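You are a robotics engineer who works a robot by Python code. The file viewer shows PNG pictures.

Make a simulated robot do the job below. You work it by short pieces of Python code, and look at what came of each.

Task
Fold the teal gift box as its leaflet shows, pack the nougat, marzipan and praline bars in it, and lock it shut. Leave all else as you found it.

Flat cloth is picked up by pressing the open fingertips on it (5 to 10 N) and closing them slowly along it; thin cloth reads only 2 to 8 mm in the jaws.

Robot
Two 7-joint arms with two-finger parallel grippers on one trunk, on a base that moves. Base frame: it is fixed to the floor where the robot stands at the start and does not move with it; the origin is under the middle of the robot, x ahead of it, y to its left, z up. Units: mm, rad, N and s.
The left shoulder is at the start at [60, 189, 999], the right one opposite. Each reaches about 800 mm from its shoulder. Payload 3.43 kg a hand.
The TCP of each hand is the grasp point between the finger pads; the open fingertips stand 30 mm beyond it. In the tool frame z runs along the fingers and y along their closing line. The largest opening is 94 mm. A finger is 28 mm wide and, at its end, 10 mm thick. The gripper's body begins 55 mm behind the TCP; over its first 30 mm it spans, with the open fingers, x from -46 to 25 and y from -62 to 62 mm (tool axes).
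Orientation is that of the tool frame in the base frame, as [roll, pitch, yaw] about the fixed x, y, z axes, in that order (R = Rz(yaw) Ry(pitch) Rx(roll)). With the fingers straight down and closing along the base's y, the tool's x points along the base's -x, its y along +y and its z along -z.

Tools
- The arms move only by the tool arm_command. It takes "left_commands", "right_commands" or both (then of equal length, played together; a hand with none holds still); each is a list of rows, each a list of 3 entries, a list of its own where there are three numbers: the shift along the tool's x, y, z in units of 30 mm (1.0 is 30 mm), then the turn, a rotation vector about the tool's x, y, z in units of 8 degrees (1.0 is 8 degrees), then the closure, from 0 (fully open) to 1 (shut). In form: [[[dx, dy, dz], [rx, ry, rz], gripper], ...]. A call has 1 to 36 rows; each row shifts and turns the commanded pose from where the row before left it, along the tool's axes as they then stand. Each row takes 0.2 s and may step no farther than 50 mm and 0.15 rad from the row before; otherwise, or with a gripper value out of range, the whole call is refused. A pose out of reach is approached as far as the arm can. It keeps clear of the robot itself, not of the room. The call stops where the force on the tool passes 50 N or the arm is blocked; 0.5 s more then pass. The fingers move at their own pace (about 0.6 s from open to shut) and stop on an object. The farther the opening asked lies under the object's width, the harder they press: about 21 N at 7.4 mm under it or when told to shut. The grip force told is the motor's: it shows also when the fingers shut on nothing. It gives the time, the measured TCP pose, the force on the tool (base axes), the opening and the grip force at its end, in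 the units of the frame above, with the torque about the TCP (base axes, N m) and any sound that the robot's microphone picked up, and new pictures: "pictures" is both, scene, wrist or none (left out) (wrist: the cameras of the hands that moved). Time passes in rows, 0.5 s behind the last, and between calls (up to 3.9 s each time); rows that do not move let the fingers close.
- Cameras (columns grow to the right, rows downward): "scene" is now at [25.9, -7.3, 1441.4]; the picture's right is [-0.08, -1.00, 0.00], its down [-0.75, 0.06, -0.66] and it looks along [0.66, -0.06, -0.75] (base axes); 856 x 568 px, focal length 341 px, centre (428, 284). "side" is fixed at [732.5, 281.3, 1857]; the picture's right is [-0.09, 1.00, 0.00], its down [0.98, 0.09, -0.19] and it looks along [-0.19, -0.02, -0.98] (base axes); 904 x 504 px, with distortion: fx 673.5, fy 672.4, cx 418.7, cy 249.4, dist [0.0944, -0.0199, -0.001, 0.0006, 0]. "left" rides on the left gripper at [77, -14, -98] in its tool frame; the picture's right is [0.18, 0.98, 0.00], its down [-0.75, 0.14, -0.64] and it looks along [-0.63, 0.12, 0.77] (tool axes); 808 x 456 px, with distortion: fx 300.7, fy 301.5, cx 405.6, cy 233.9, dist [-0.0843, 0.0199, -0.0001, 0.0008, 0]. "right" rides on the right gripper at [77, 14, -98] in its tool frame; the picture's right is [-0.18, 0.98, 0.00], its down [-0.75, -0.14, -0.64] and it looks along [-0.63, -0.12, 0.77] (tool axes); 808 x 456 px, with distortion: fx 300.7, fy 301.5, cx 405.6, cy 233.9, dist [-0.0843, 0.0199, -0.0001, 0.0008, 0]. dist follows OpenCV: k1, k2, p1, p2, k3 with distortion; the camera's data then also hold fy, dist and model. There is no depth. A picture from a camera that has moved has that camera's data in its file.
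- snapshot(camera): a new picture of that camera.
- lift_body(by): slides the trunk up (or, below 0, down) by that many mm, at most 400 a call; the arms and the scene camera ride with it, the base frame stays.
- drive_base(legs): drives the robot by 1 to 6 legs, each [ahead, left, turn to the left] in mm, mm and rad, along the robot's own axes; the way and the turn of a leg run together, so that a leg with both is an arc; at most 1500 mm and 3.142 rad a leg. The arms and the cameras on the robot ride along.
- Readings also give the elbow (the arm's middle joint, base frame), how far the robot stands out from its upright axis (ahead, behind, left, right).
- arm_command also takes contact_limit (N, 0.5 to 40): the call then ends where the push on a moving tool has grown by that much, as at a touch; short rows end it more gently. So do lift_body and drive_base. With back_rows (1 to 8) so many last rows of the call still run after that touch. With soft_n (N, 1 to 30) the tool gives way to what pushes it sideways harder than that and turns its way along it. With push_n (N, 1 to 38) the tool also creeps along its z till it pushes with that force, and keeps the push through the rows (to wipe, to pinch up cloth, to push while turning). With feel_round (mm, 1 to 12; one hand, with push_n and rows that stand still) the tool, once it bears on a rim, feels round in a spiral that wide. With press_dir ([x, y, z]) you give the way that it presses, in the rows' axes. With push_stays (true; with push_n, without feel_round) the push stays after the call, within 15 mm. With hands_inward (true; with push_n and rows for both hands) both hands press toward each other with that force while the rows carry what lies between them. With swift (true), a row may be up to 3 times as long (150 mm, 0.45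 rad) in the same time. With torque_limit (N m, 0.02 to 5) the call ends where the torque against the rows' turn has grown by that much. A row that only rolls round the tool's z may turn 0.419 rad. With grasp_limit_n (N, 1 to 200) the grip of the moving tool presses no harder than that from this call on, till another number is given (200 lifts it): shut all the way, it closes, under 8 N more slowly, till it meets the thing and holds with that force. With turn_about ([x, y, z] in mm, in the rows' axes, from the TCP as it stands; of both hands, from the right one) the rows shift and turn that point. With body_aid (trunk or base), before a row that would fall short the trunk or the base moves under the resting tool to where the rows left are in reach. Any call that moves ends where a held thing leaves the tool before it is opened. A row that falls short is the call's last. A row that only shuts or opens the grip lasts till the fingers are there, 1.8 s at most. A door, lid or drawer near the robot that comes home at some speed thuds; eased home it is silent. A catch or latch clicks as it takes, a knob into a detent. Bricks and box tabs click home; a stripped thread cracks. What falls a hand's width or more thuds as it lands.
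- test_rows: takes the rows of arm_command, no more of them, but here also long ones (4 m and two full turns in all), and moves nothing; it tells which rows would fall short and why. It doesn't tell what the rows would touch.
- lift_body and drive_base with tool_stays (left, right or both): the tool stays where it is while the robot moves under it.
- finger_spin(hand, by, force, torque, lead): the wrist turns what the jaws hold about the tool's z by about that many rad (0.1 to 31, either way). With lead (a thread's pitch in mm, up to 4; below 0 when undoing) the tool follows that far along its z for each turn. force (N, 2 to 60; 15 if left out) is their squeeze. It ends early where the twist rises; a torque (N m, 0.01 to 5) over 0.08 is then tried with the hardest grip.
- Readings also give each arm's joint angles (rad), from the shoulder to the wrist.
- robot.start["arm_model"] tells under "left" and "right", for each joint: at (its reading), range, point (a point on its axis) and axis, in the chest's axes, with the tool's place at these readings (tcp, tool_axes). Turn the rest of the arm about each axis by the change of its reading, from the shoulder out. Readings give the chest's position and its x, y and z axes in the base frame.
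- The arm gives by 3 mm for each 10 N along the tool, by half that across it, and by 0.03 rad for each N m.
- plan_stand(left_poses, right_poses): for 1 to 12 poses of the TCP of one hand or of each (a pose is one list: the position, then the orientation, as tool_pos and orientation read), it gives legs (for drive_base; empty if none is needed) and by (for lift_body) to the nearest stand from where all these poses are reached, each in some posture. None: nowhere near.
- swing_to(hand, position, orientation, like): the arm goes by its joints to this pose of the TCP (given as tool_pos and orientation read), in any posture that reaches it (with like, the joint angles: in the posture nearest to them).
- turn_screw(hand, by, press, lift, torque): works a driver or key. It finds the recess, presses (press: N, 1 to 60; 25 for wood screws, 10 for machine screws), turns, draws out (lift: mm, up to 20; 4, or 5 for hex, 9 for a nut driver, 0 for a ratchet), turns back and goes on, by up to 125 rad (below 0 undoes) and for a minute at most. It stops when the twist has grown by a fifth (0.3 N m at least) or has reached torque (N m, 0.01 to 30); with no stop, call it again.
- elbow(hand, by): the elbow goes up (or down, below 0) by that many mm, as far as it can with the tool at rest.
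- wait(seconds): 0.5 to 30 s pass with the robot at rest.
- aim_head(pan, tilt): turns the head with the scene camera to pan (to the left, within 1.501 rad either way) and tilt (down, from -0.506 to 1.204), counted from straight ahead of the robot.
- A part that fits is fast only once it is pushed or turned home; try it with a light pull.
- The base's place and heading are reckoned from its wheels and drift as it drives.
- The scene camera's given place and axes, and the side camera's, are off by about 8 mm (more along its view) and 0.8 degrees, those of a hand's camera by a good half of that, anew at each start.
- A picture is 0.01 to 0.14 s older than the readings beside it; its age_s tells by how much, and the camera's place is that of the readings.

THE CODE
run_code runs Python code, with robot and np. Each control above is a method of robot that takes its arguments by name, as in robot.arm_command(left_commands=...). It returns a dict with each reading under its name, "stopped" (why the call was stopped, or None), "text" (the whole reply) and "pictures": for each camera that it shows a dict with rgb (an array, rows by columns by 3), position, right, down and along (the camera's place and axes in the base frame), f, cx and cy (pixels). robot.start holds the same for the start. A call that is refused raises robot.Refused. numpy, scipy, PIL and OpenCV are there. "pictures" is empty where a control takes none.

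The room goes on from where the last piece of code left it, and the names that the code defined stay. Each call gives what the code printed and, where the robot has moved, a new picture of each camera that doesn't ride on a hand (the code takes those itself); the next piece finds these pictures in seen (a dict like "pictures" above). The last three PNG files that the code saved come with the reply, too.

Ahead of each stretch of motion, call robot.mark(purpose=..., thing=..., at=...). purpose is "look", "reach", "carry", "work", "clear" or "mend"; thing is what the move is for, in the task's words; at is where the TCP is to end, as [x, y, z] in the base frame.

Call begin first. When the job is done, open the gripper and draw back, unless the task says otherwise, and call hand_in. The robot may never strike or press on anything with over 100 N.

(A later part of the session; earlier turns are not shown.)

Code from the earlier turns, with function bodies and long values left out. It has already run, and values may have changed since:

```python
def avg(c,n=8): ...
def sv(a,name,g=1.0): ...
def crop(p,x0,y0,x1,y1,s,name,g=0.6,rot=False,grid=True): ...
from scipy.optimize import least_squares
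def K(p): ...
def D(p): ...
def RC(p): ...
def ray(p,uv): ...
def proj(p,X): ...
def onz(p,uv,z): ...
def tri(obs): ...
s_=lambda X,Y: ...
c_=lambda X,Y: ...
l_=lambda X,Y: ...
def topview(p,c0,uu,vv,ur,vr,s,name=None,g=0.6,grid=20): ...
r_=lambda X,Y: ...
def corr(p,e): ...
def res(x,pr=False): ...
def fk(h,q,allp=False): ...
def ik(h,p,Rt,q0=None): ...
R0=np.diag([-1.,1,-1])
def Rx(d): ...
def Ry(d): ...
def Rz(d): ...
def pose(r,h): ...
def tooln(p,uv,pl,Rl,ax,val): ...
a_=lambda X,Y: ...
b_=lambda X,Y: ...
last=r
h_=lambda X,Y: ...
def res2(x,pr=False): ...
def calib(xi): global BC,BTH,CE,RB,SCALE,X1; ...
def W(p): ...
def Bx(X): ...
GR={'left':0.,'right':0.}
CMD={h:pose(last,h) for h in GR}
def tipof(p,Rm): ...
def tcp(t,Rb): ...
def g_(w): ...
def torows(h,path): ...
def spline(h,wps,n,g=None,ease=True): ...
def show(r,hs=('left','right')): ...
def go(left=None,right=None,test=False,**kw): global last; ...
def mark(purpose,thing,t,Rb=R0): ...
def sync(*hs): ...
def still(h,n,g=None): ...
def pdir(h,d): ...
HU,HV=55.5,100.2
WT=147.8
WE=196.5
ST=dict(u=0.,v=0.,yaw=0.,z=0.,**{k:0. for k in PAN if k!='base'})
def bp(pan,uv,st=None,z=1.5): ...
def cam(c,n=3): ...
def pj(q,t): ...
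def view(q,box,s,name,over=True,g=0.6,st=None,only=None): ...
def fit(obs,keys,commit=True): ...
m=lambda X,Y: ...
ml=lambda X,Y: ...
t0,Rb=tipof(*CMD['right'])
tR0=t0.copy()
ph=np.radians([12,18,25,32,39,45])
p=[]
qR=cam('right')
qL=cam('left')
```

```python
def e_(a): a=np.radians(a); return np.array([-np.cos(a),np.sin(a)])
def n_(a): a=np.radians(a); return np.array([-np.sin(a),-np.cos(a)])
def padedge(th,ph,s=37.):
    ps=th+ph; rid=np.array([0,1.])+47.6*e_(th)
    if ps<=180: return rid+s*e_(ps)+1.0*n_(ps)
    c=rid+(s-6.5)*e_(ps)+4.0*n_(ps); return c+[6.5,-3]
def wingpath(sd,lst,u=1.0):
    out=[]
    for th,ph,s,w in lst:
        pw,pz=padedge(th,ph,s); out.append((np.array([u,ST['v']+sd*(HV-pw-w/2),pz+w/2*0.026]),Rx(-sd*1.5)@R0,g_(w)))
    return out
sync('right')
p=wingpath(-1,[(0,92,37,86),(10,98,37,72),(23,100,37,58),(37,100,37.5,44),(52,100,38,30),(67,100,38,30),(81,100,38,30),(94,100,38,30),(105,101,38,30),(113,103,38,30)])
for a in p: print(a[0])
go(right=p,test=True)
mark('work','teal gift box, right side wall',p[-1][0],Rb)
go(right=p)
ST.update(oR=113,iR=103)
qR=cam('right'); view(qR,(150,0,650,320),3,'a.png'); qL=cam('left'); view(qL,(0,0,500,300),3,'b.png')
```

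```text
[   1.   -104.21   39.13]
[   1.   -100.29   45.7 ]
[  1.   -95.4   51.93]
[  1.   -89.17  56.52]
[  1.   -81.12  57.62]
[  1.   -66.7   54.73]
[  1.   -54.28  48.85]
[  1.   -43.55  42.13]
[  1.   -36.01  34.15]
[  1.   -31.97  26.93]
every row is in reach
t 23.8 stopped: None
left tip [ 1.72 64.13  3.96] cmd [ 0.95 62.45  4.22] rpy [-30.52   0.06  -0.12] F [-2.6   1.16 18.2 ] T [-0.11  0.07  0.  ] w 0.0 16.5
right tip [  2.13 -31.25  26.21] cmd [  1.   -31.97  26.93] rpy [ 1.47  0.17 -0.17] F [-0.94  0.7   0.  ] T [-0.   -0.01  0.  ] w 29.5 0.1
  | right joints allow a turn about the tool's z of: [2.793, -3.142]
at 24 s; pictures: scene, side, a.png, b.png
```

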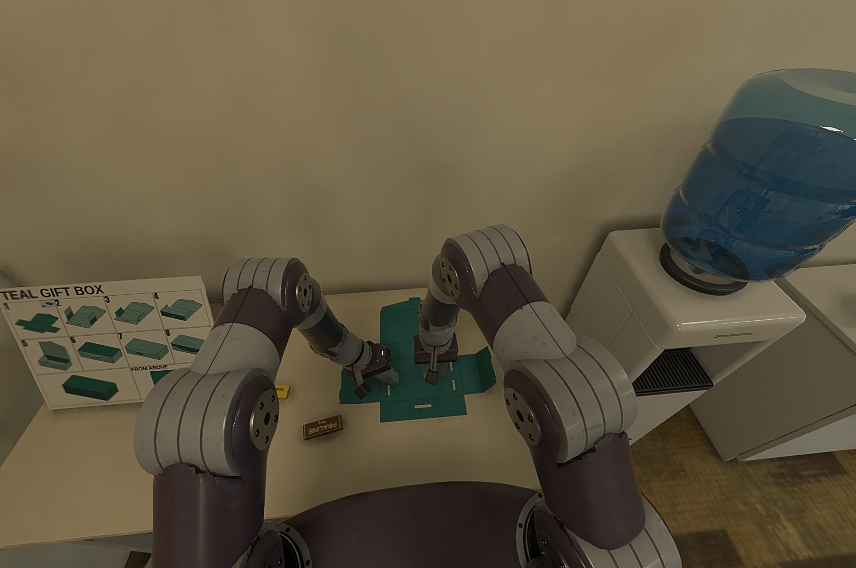

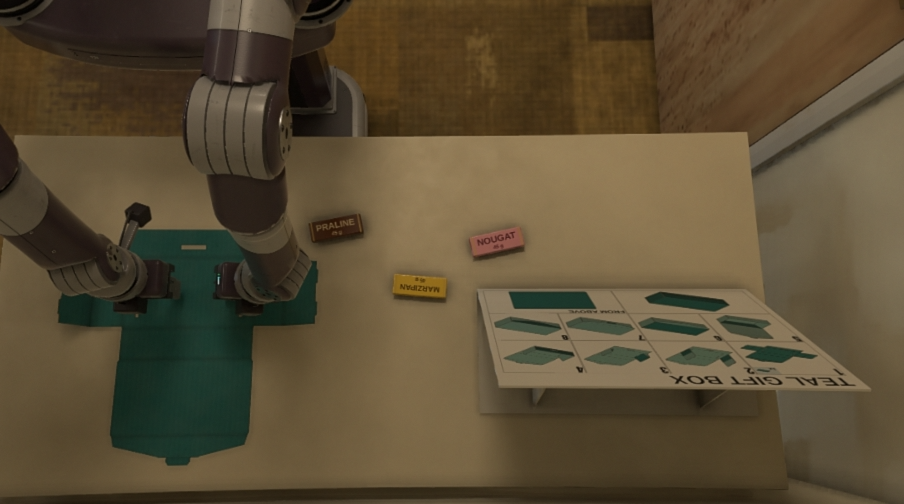

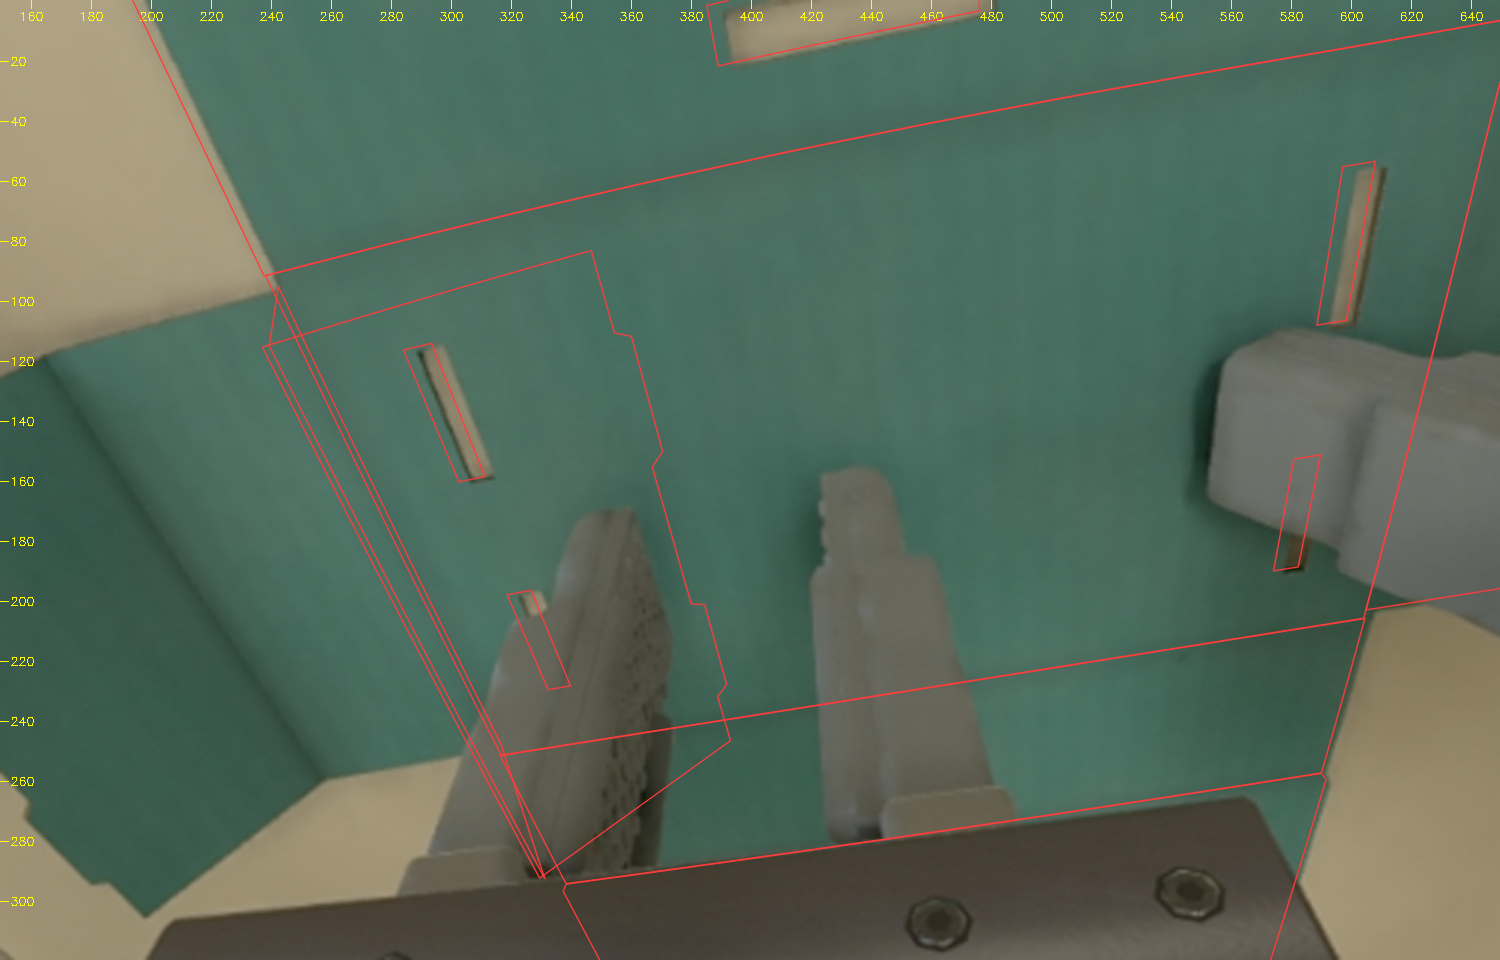

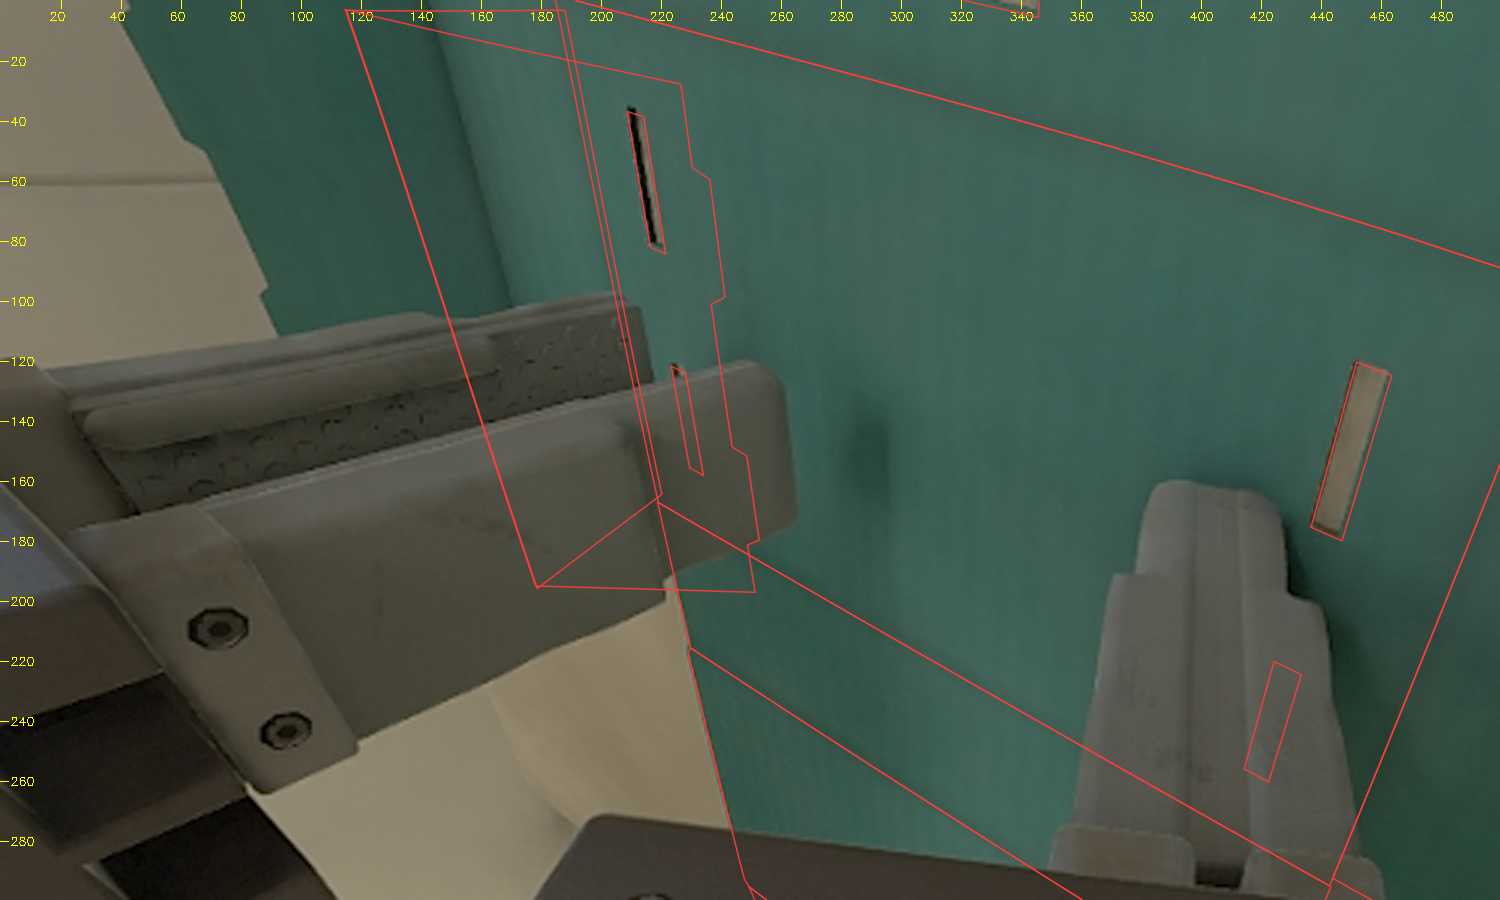

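```python
ST.update(oR=0,iR=50)
m=view(qR,(0,60,400,330),4,'a.png',only=['oR','iR','base'])
mr=lambda X,Y:((X+.5)/3-.5+150,(Y+.5)/3-.5)
fit([(qR,'base',(-53.2,-HV),mr(274,290)),(qR,'oR',(-53.2,-WT),mr(45,355)),(qR,'oR',(53.2,-WT),mr(326,779)),(qR,'iR',(50,-WE),mr(145,918)),(qL,'iR',(-14.3,-WE),ml(205,151)),(qL,'iR',(14.3,-WE),ml(268,286)),(qL,'base',(-25.8,-79.8),ml(644,175)),(qR,'base',(-25.8,-79.8),mr(455,413)),(qR,'base',(-25.8,79.8),mr(1358,246)),(qL,'base',(-25.8,79.8),ml(1350,450))],['u','v','yaw','oR','iR'])
```

```text
{'u': 0.41, 'v': 1.47, 'yaw': 0.02, 'oR': 1.68, 'iR': 56.03} res [ 0.8 -1.9 -3.4 -1.5 -2.4 -0.2 -1.2 -0.3  0.9  1.8  1.7  3.1  1.8  2.8 -1.7 -0.5 -2.  -1.4  2.4  1.6]
at 24 s; pictures: a.png
```

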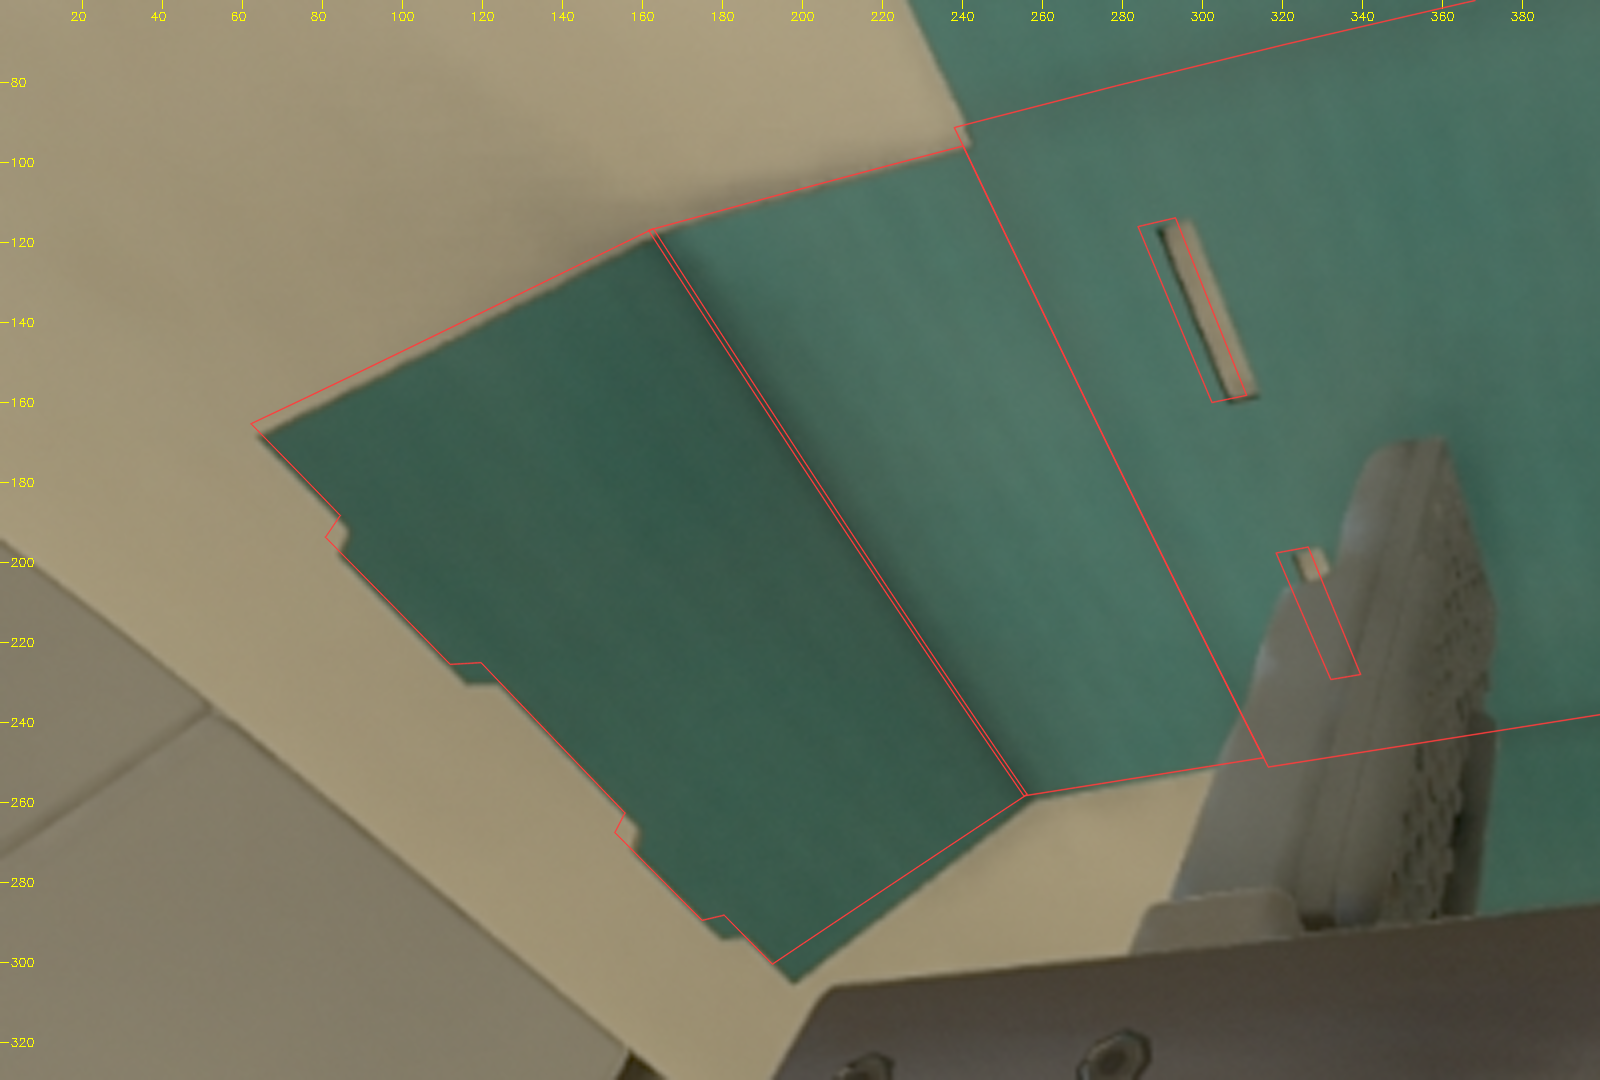

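```python
sync('right'); ST.update(u=0.6,v=1.2)
def padpath(sd,lst,u=0.6):
    return [(np.array([u,ST['v']+sd*(HV-pw-w/2),pz+w/2*0.026]),Rx(-sd*1.5)@R0,g_(w)) for pw,pz,w in lst]
w=padpath(-1,[(-10,52,50),(-72,54,50),(-85,38,50),(-82,6,50)])
p=spline('right',[(a[0],a[1]) for a in w],9,g=g_(50))
p+=padpath(-1,[(-76,6,50),(-68,10.5,50),(-59,13.5,50)])+wingpath(-1,[(0,88,14,50),(6,95,14,50),(17,93,14,50),(30,90,14,50),(43,88,14,50),(55,88,14,50)],u=0.6)
for a in p: print(a[0],end=' ')
mark('mend','teal gift box, right side wall',p[-1][0],Rb)
go(right=p)
ST.update(oR=55,iR=88)
qR=cam('right'); view(qR,(150,0,650,320),3,'a.png'); qL=cam('left'); view(qL,(0,0,500,300),3,'b.png')
```

```text
[  1.65 -42.04  34.28] [  1.06 -57.57  44.16] [  0.64 -76.95  51.67] [   0.6  -100.11   53.51] [   0.6  -125.95   54.38] [   0.6  -146.96   54.54] [   0.6  -159.     37.03] [   0.6  -158.33   20.25] [   0.6  -156.      6.65] [   0.6  -150.      6.65] [   0.6  -142.     11.15] [   0.6  -133.     14.15] [   0.6  -123.09   15.61] [   0.6  -119.65   20.56] [   0.6  -115.67   29.06] [   0.6  -109.09   38.07] [   0.6  -100.38   45.34] [  0.6  -90.72  49.87] t 28.3 stopped: None
left tip [ 1.74 64.11  3.91] cmd [ 0.95 62.45  4.22] rpy [-30.34   0.06  -0.  ] F [-2.61  2.07 18.2 ] T [-0.07  0.08 -0.04] w 0.0 16.3
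right tip [  1.   -91.04  48.91] cmd [  0.6  -90.72  49.87] rpy [ 1.64  0.23 -0.12] F [-0.8  -0.93  0.4 ] T [-0.02  0.03 -0.04] w 50.0 0.6
  | right joints allow a turn about the tool's z of: [2.793, -2.967]
at 28 s; pictures: scene, side, a.png, b.png
```

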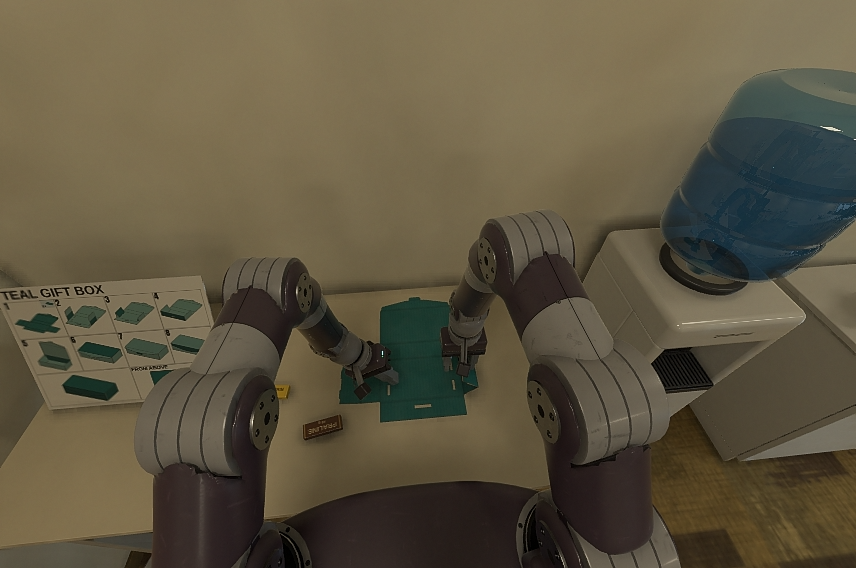

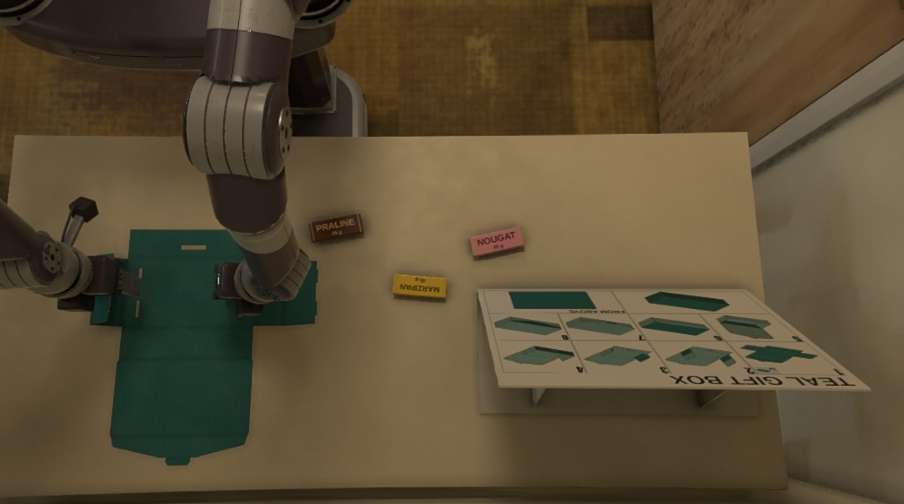

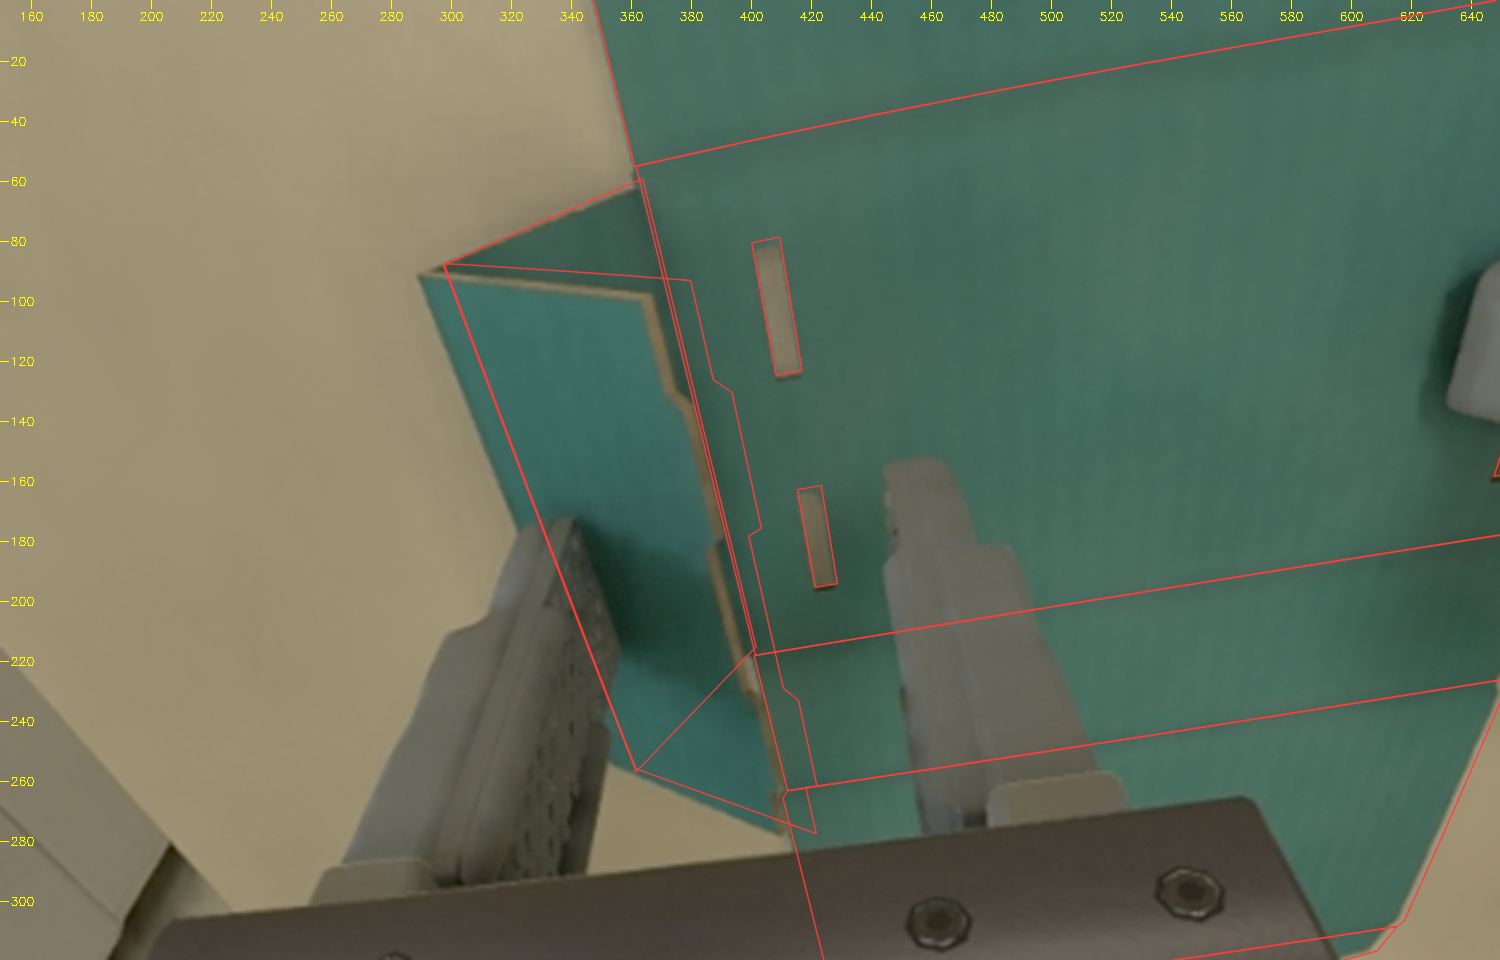

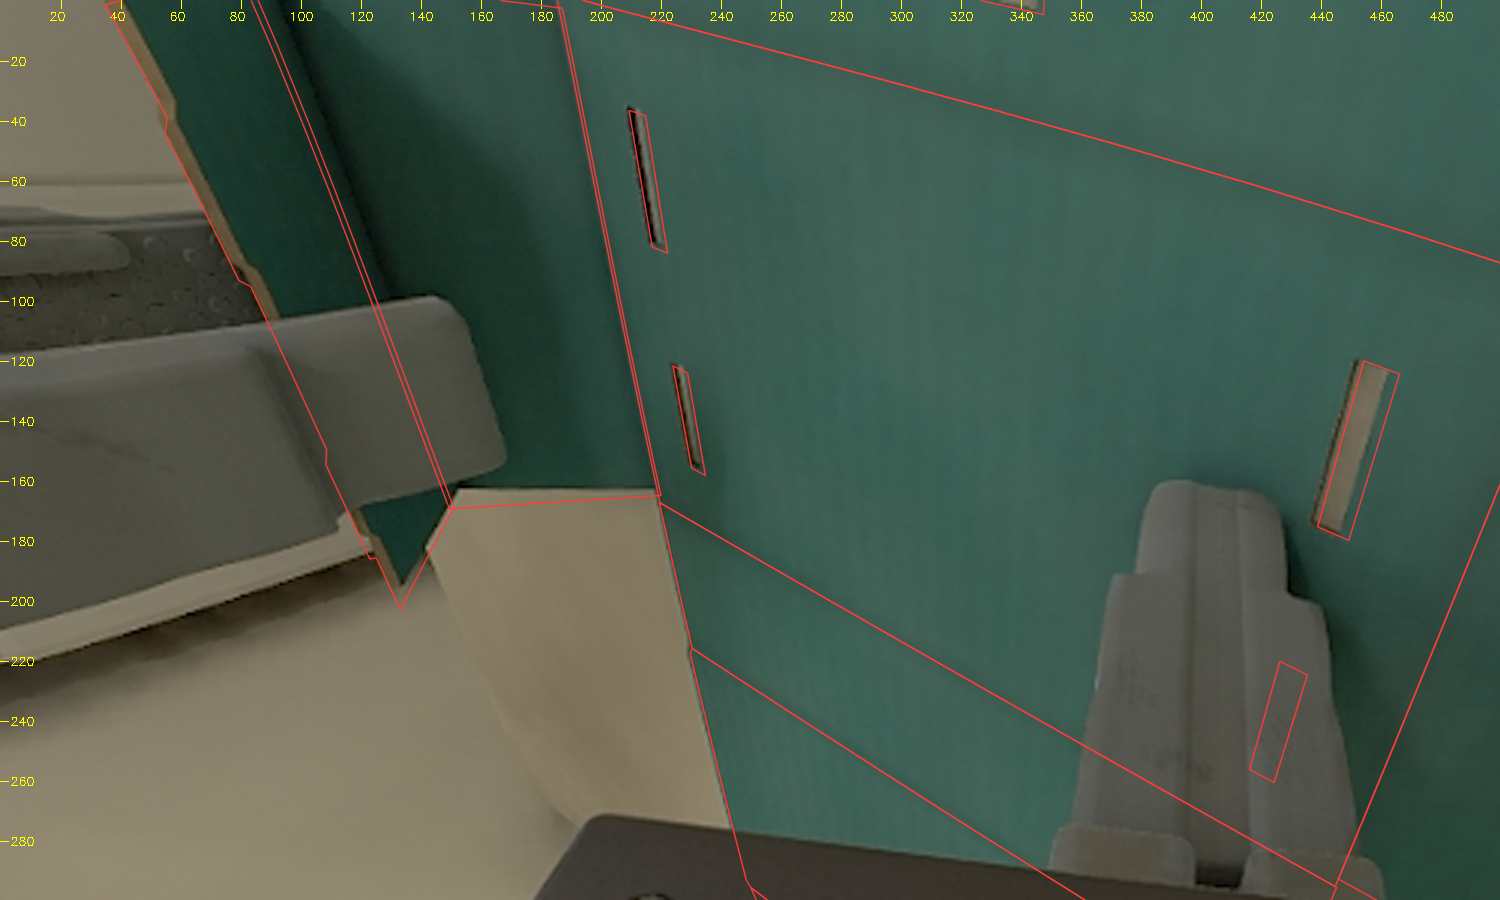

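```python
sync('right')
p=wingpath(-1,[(64,88,16,50),(77,88,17,50),(90,88,18,50),(103,88,21,50),(114,88,25,50),(121,88,30,40),(124,88,36,26),(125,88,42,12)],u=0.6)
for a in p: print(a[0],end=' ')
mark('work','teal gift box, right side wall',p[-1][0],Rb)
go(right=p)
ST.update(oR=125,iR=88)
qR=cam('right'); view(qR,(150,0,650,320),3,'a.png',only=['oR','iR','base']); qL=cam('left'); view(qL,(0,0,500,300),3,'b.png',only=['oR','iR','base'])
```

```text
[  0.6  -81.21  52.83] [  0.6  -68.55  53.4 ] [  0.6  -56.05  50.88] [  0.6  -41.8   46.19] [  0.6  -29.49  38.91] [  0.6  -25.49  31.43] [  0.6  -25.75  25.56] [  0.6  -27.25  21.17] t 30.4 stopped: None
left tip [ 1.84 64.15  3.94] cmd [ 0.95 62.45  4.22] rpy [-30.46   0.06  -0.06] F [-3.68  1.37 19.3 ] T [-0.06  0.13 -0.01] w 0.0 16.3
right tip [ -0.28 -26.13  19.71] cmd [  0.6  -27.25  21.17] rpy [ 1.75 -0.06  0.17] F [-0.28  0.23  0.6 ] T [-0.01  0.05 -0.05] w 12.5 0.0
  | right joints allow a turn about the tool's z of: [2.618, -3.142]
at 30 s; pictures: scene, side, a.png, b.png
```

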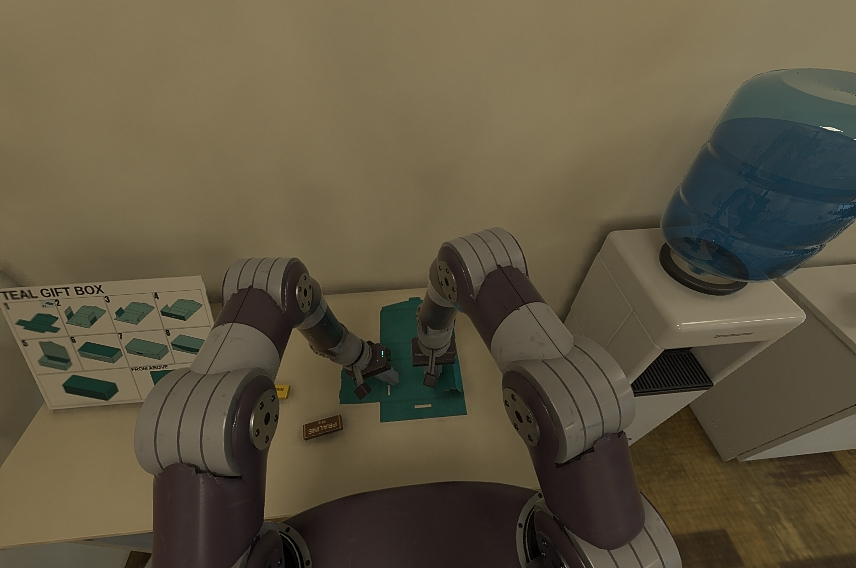

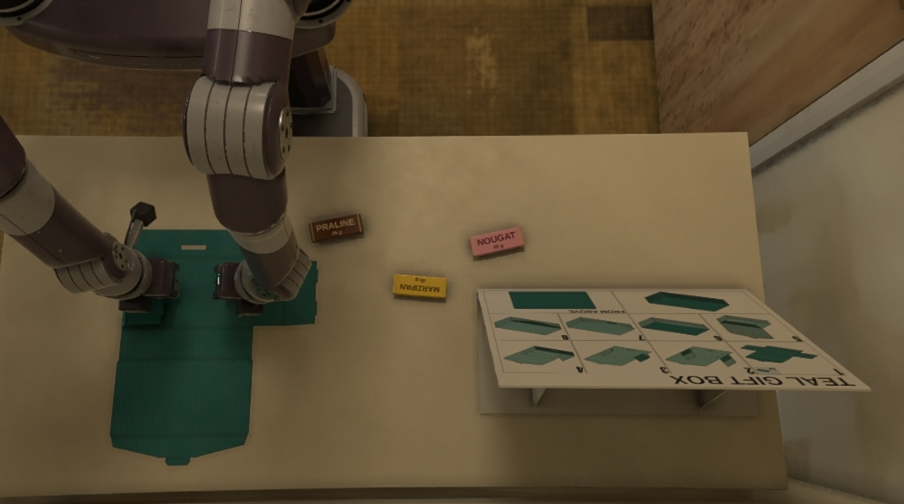

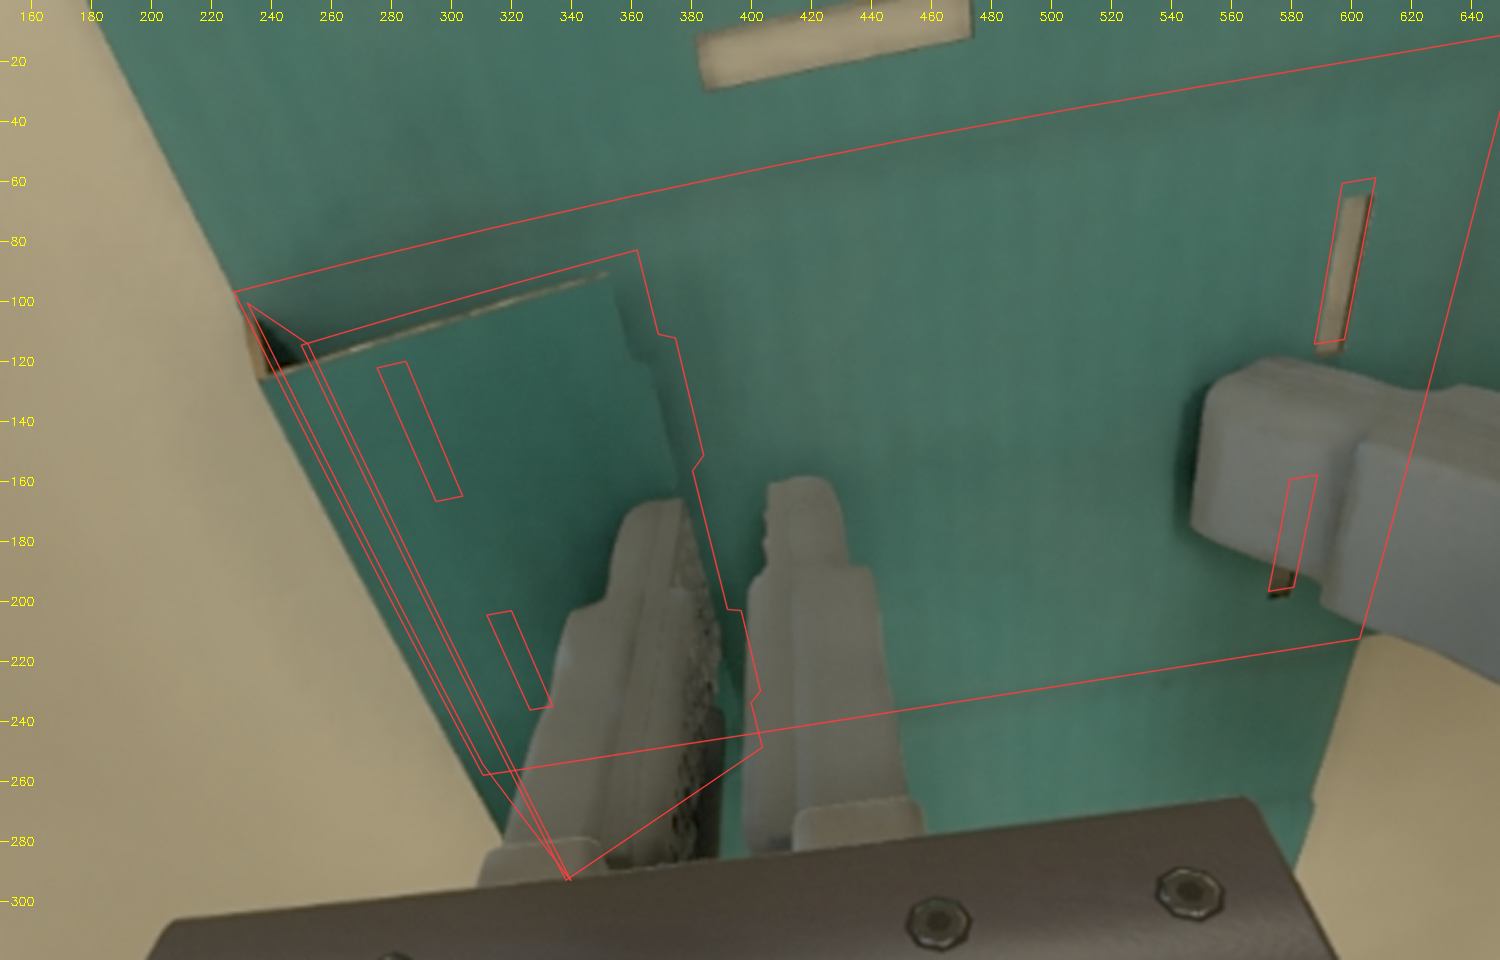

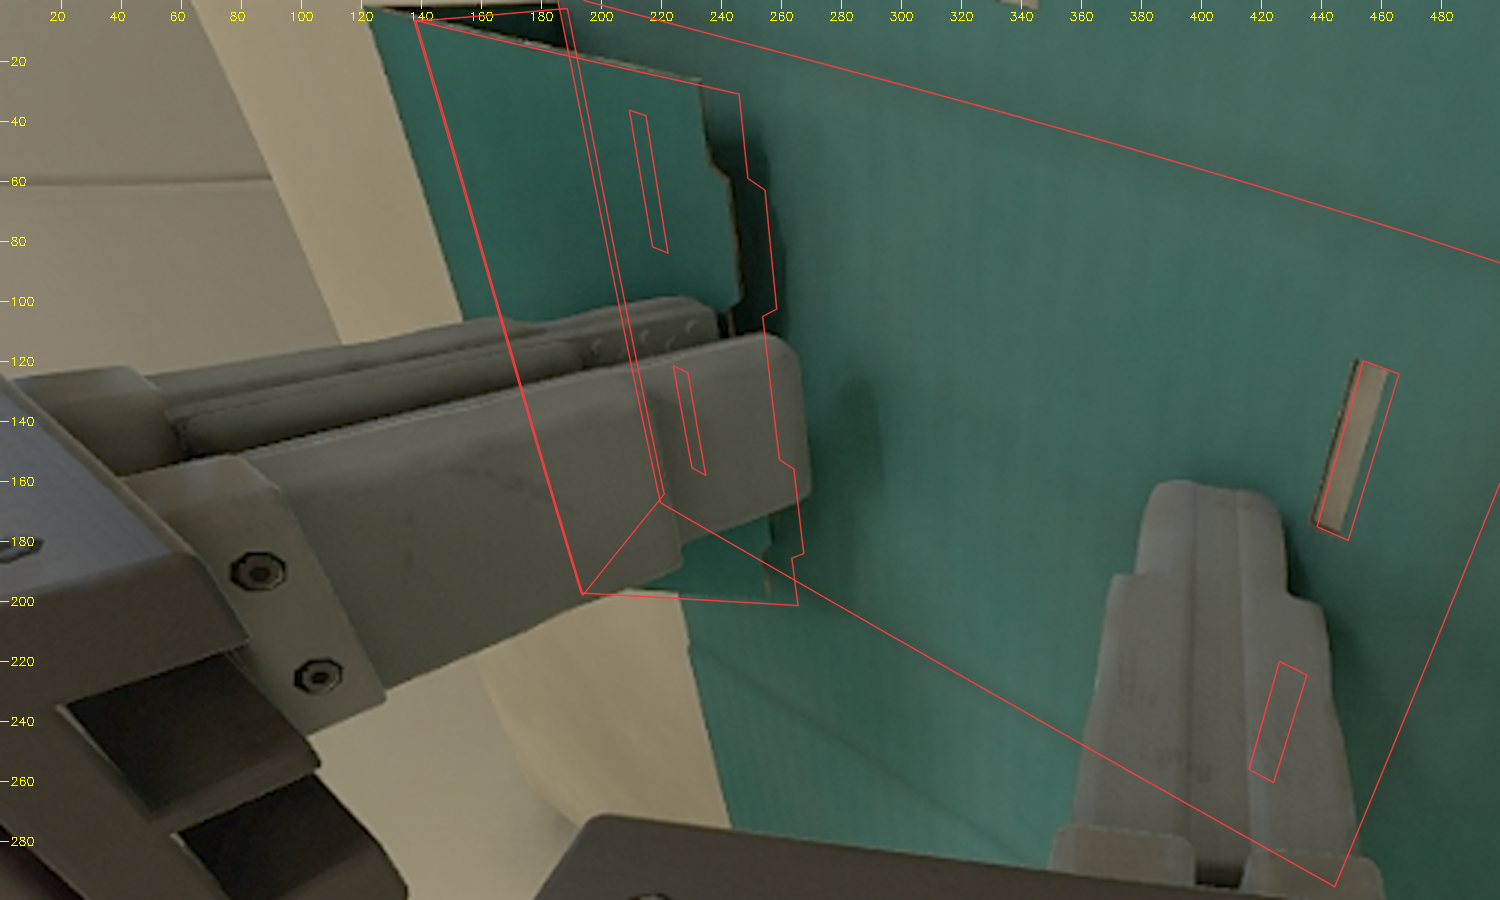

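```python
def fitz(obs,keys,commit=True):
    def f(x):
        st=dict(ST); st.update(zip(keys,x)); return np.concatenate([pj(q,bp(pan,uv,st,z))[0]-px for q,pan,uv,z,px in obs])
    s=least_squares(f,[ST[k] for k in keys]); print({k:round(float(v),2) for k,v in zip(keys,s.x)},'res',s.fun.round(1))
    if commit: ST.update(zip(keys,s.x))
fitz([(qR,'iR',(-53.2,-WT),0,mr(260,380)),(qR,'iR',(-50,-WE),0,mr(611,275)),(qL,'iR',(-53.2,-WT),0,ml(365,8)),(qL,'iR',(-50,-WE),0,ml(699,82))],['oR','iR'])
print(padedge(ST['oR'],ST['iR'],47), HV-ST['v']+tipof(*pose(last,'right'))[0][1]-6.25)
sync('right')
p=wingpath(-1,[(119,104,47,12),(116,116,47,12),(110,128,47,12),(103,140,47,12),(97,148,47,12),(93,153,47.5,12),(91,156.5,48,12)],u=0.6)
for a in p: print(a[0],end=' ')
mark('work','teal gift box, right inner panel',p[-1][0],Rb)
go(right=p,contact_limit=8)
ST.update(oR=91,iR=156.5)
qR=cam('right'); view(qR,(200,0,550,320),3,'a.png',only=['oR','iR','base']); qL=cam('left'); view(qL,(40,0,300,220),5,'b.png',over=False)
```

```text
{'oR': 117.77, 'iR': 94.03} res [-1.3 -5.3 -1.1 -3.7 -0.   1.5 -1.6  2.5]
[65.21 22.17] 66.62059746396943
[  0.6  -31.08  15.09] [  0.6  -37.55  11.49] [  0.6  -45.37  10.66] [  0.6  -53.84  10.27] [  0.6  -59.96  10.39] [  0.6  -63.68   9.86] [  0.6  -66.09   8.94] t 32.6 stopped: None
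left tip [ 1.89 64.07  3.92] cmd [ 0.95 62.45  4.22] rpy [-30.4   -0.11  -0.12] F [-2.75  0.67 19.  ] T [-0.09  0.06 -0.03] w 0.0 17.0
right tip [  0.39 -67.04  10.71] cmd [  0.6  -66.09   8.94] rpy [1.29 0.   0.11] F [0.97 0.71 0.4 ] T [ 0.04 -0.   -0.01] w 12.5 0.0
  | right joints allow a turn about the tool's z of: [2.793, -3.142]
at 33 s; pictures: scene, side, a.png, b.png
```

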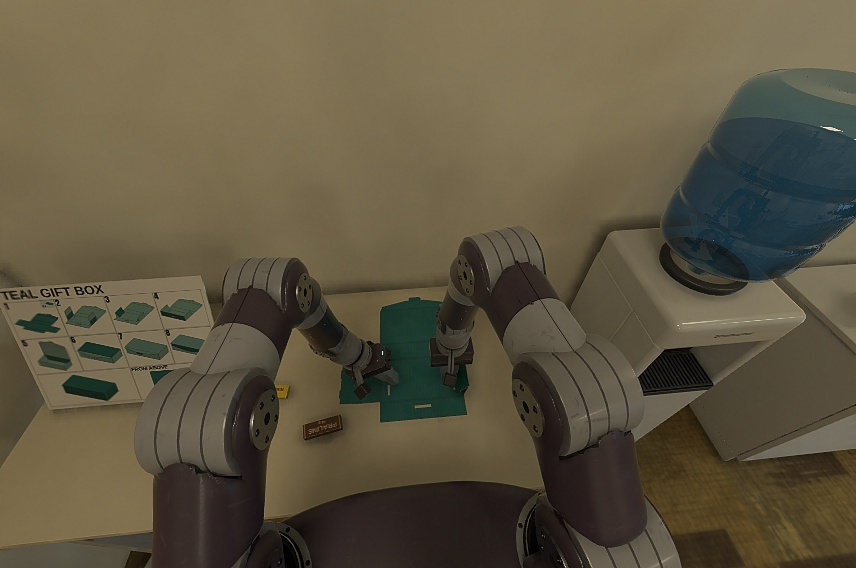

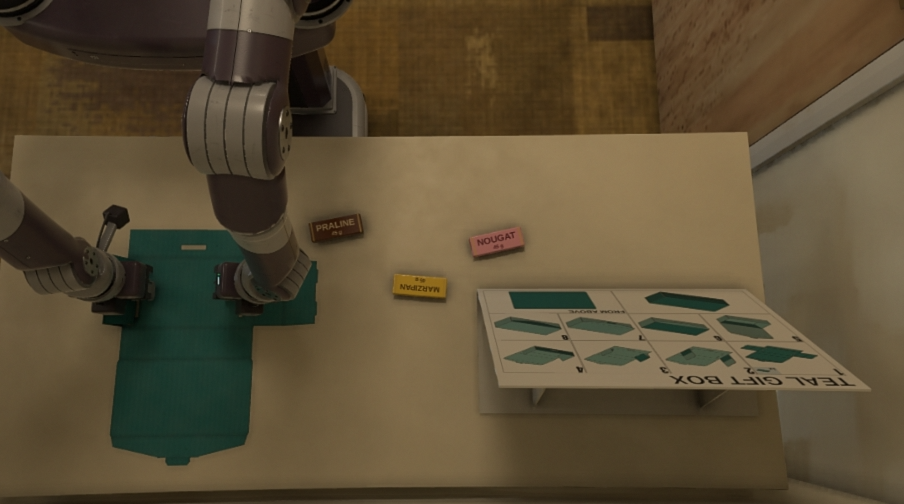

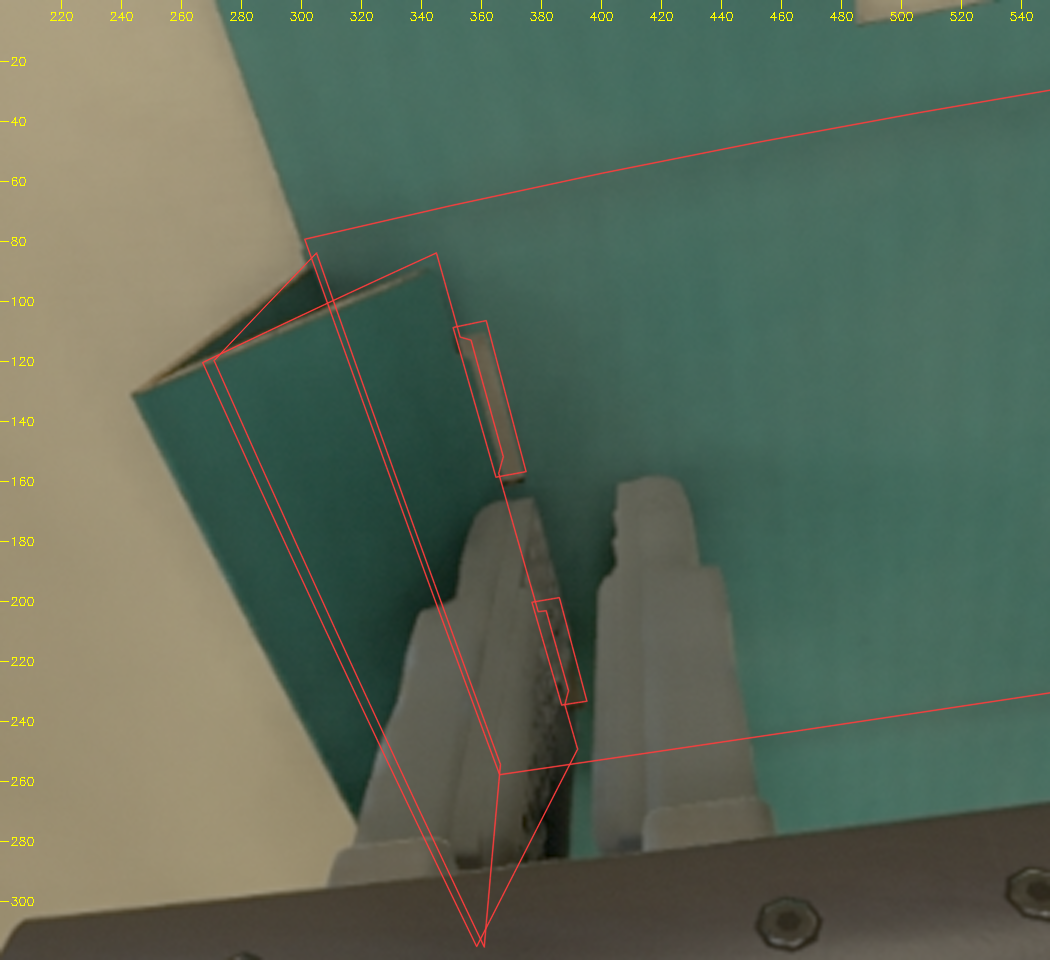

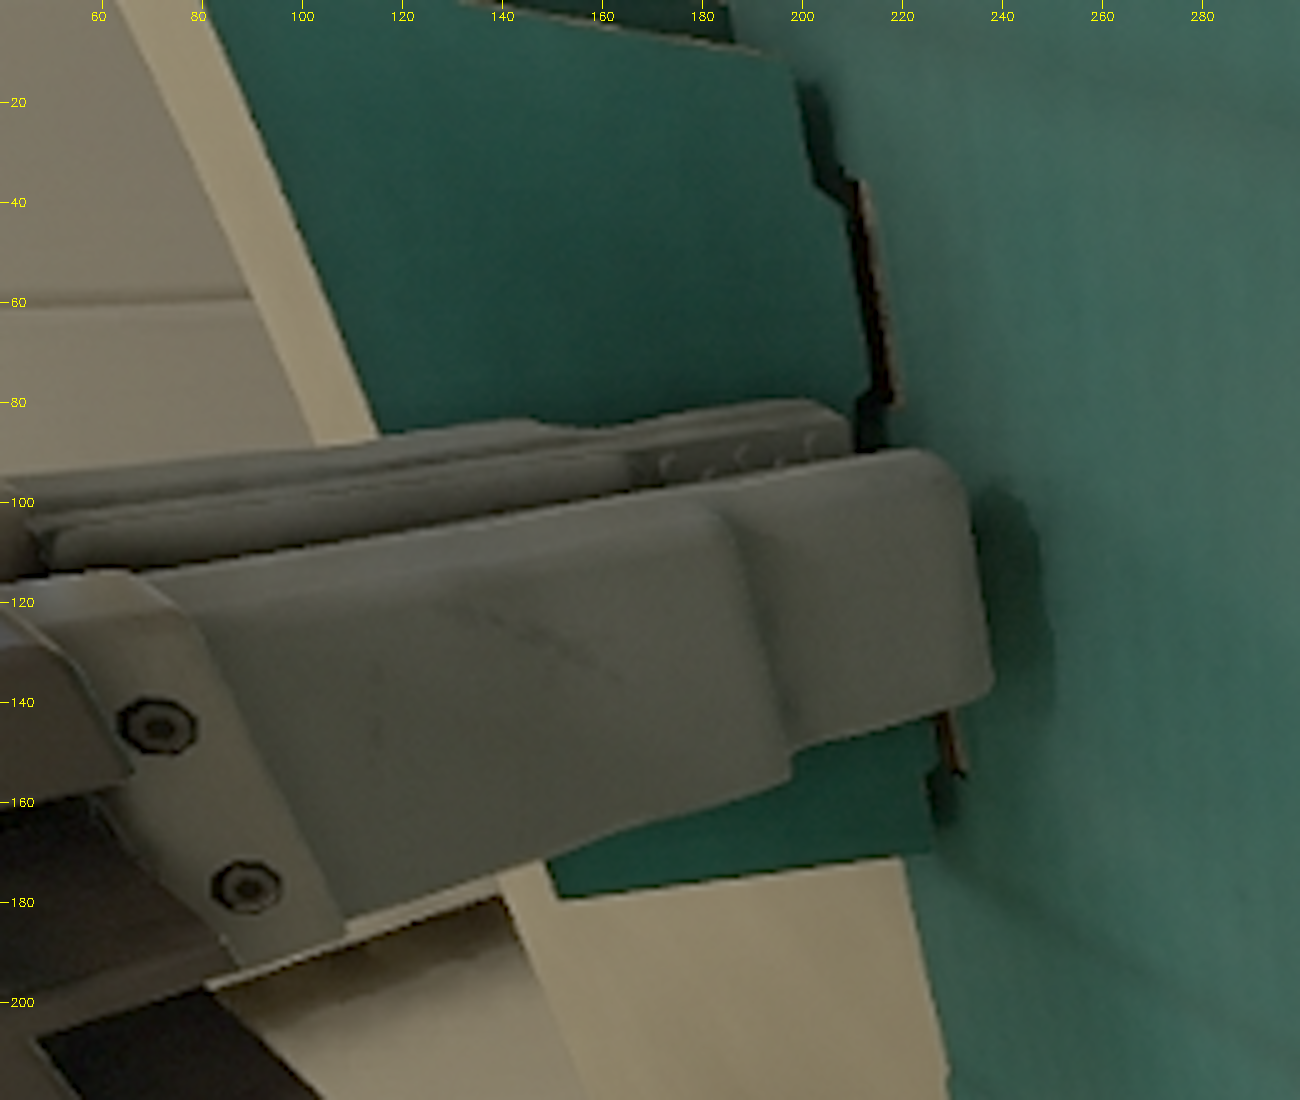

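```python
mr2=lambda X,Y:((X+.5)/3-.5+200,(Y+.5)/3-.5); ml2=lambda X,Y:((X+.5)/5-.5+40,(Y+.5)/5-.5)
fitz([(qR,'iR',(-53.2,-WT),0,mr2(132,395)),(qR,'iR',(-36,-199.2),0,mr2(468,355)),(qL,'iR',(53.2,-WT),0,ml2(560,899)),(qL,'iR',(-36,-199.2),0,ml2(843,205))],['oR','iR'])
sync('right'); t0,Rb=tipof(*CMD['right'])
p=[(t0+[0,dv,dz],Rb,GR['right']) for dv,dz in [(1.2,-0.7),(2.2,-2),(2.8,-3.5),(3,-5)]]
go(right=p,contact_limit=6)
qR=cam('right'); view(qR,(200,0,550,320),3,'a.png',only=['oR','iR','base']); qL=cam('left'); view(qL,(40,0,300,220),5,'b.png',over=False)
```

```text
{'oR': 78.52, 'iR': 157.66} res [-1.2 -5.4 -0.3 -1.9 -0.1  2.5 -1.8  1.6]
t 33.7 stopped: None
left tip [ 1.87 64.    3.97] cmd [ 0.95 62.45  4.22] rpy [-30.57   0.    -0.  ] F [-2.62  0.96 18.5 ] T [-0.09  0.1  -0.01] w 0.0 16.1
right tip [ -0.05 -63.37   6.11] cmd [  0.39 -64.04   5.71] rpy [1.29 0.   0.11] F [ 0.52 -0.86  1.2 ] T [ 0.01 -0.01 -0.01] w 12.5 0.0
  | right joints allow a turn about the tool's z of: [2.793, -3.142]
at 34 s; pictures: scene, side, a.png, b.png
```

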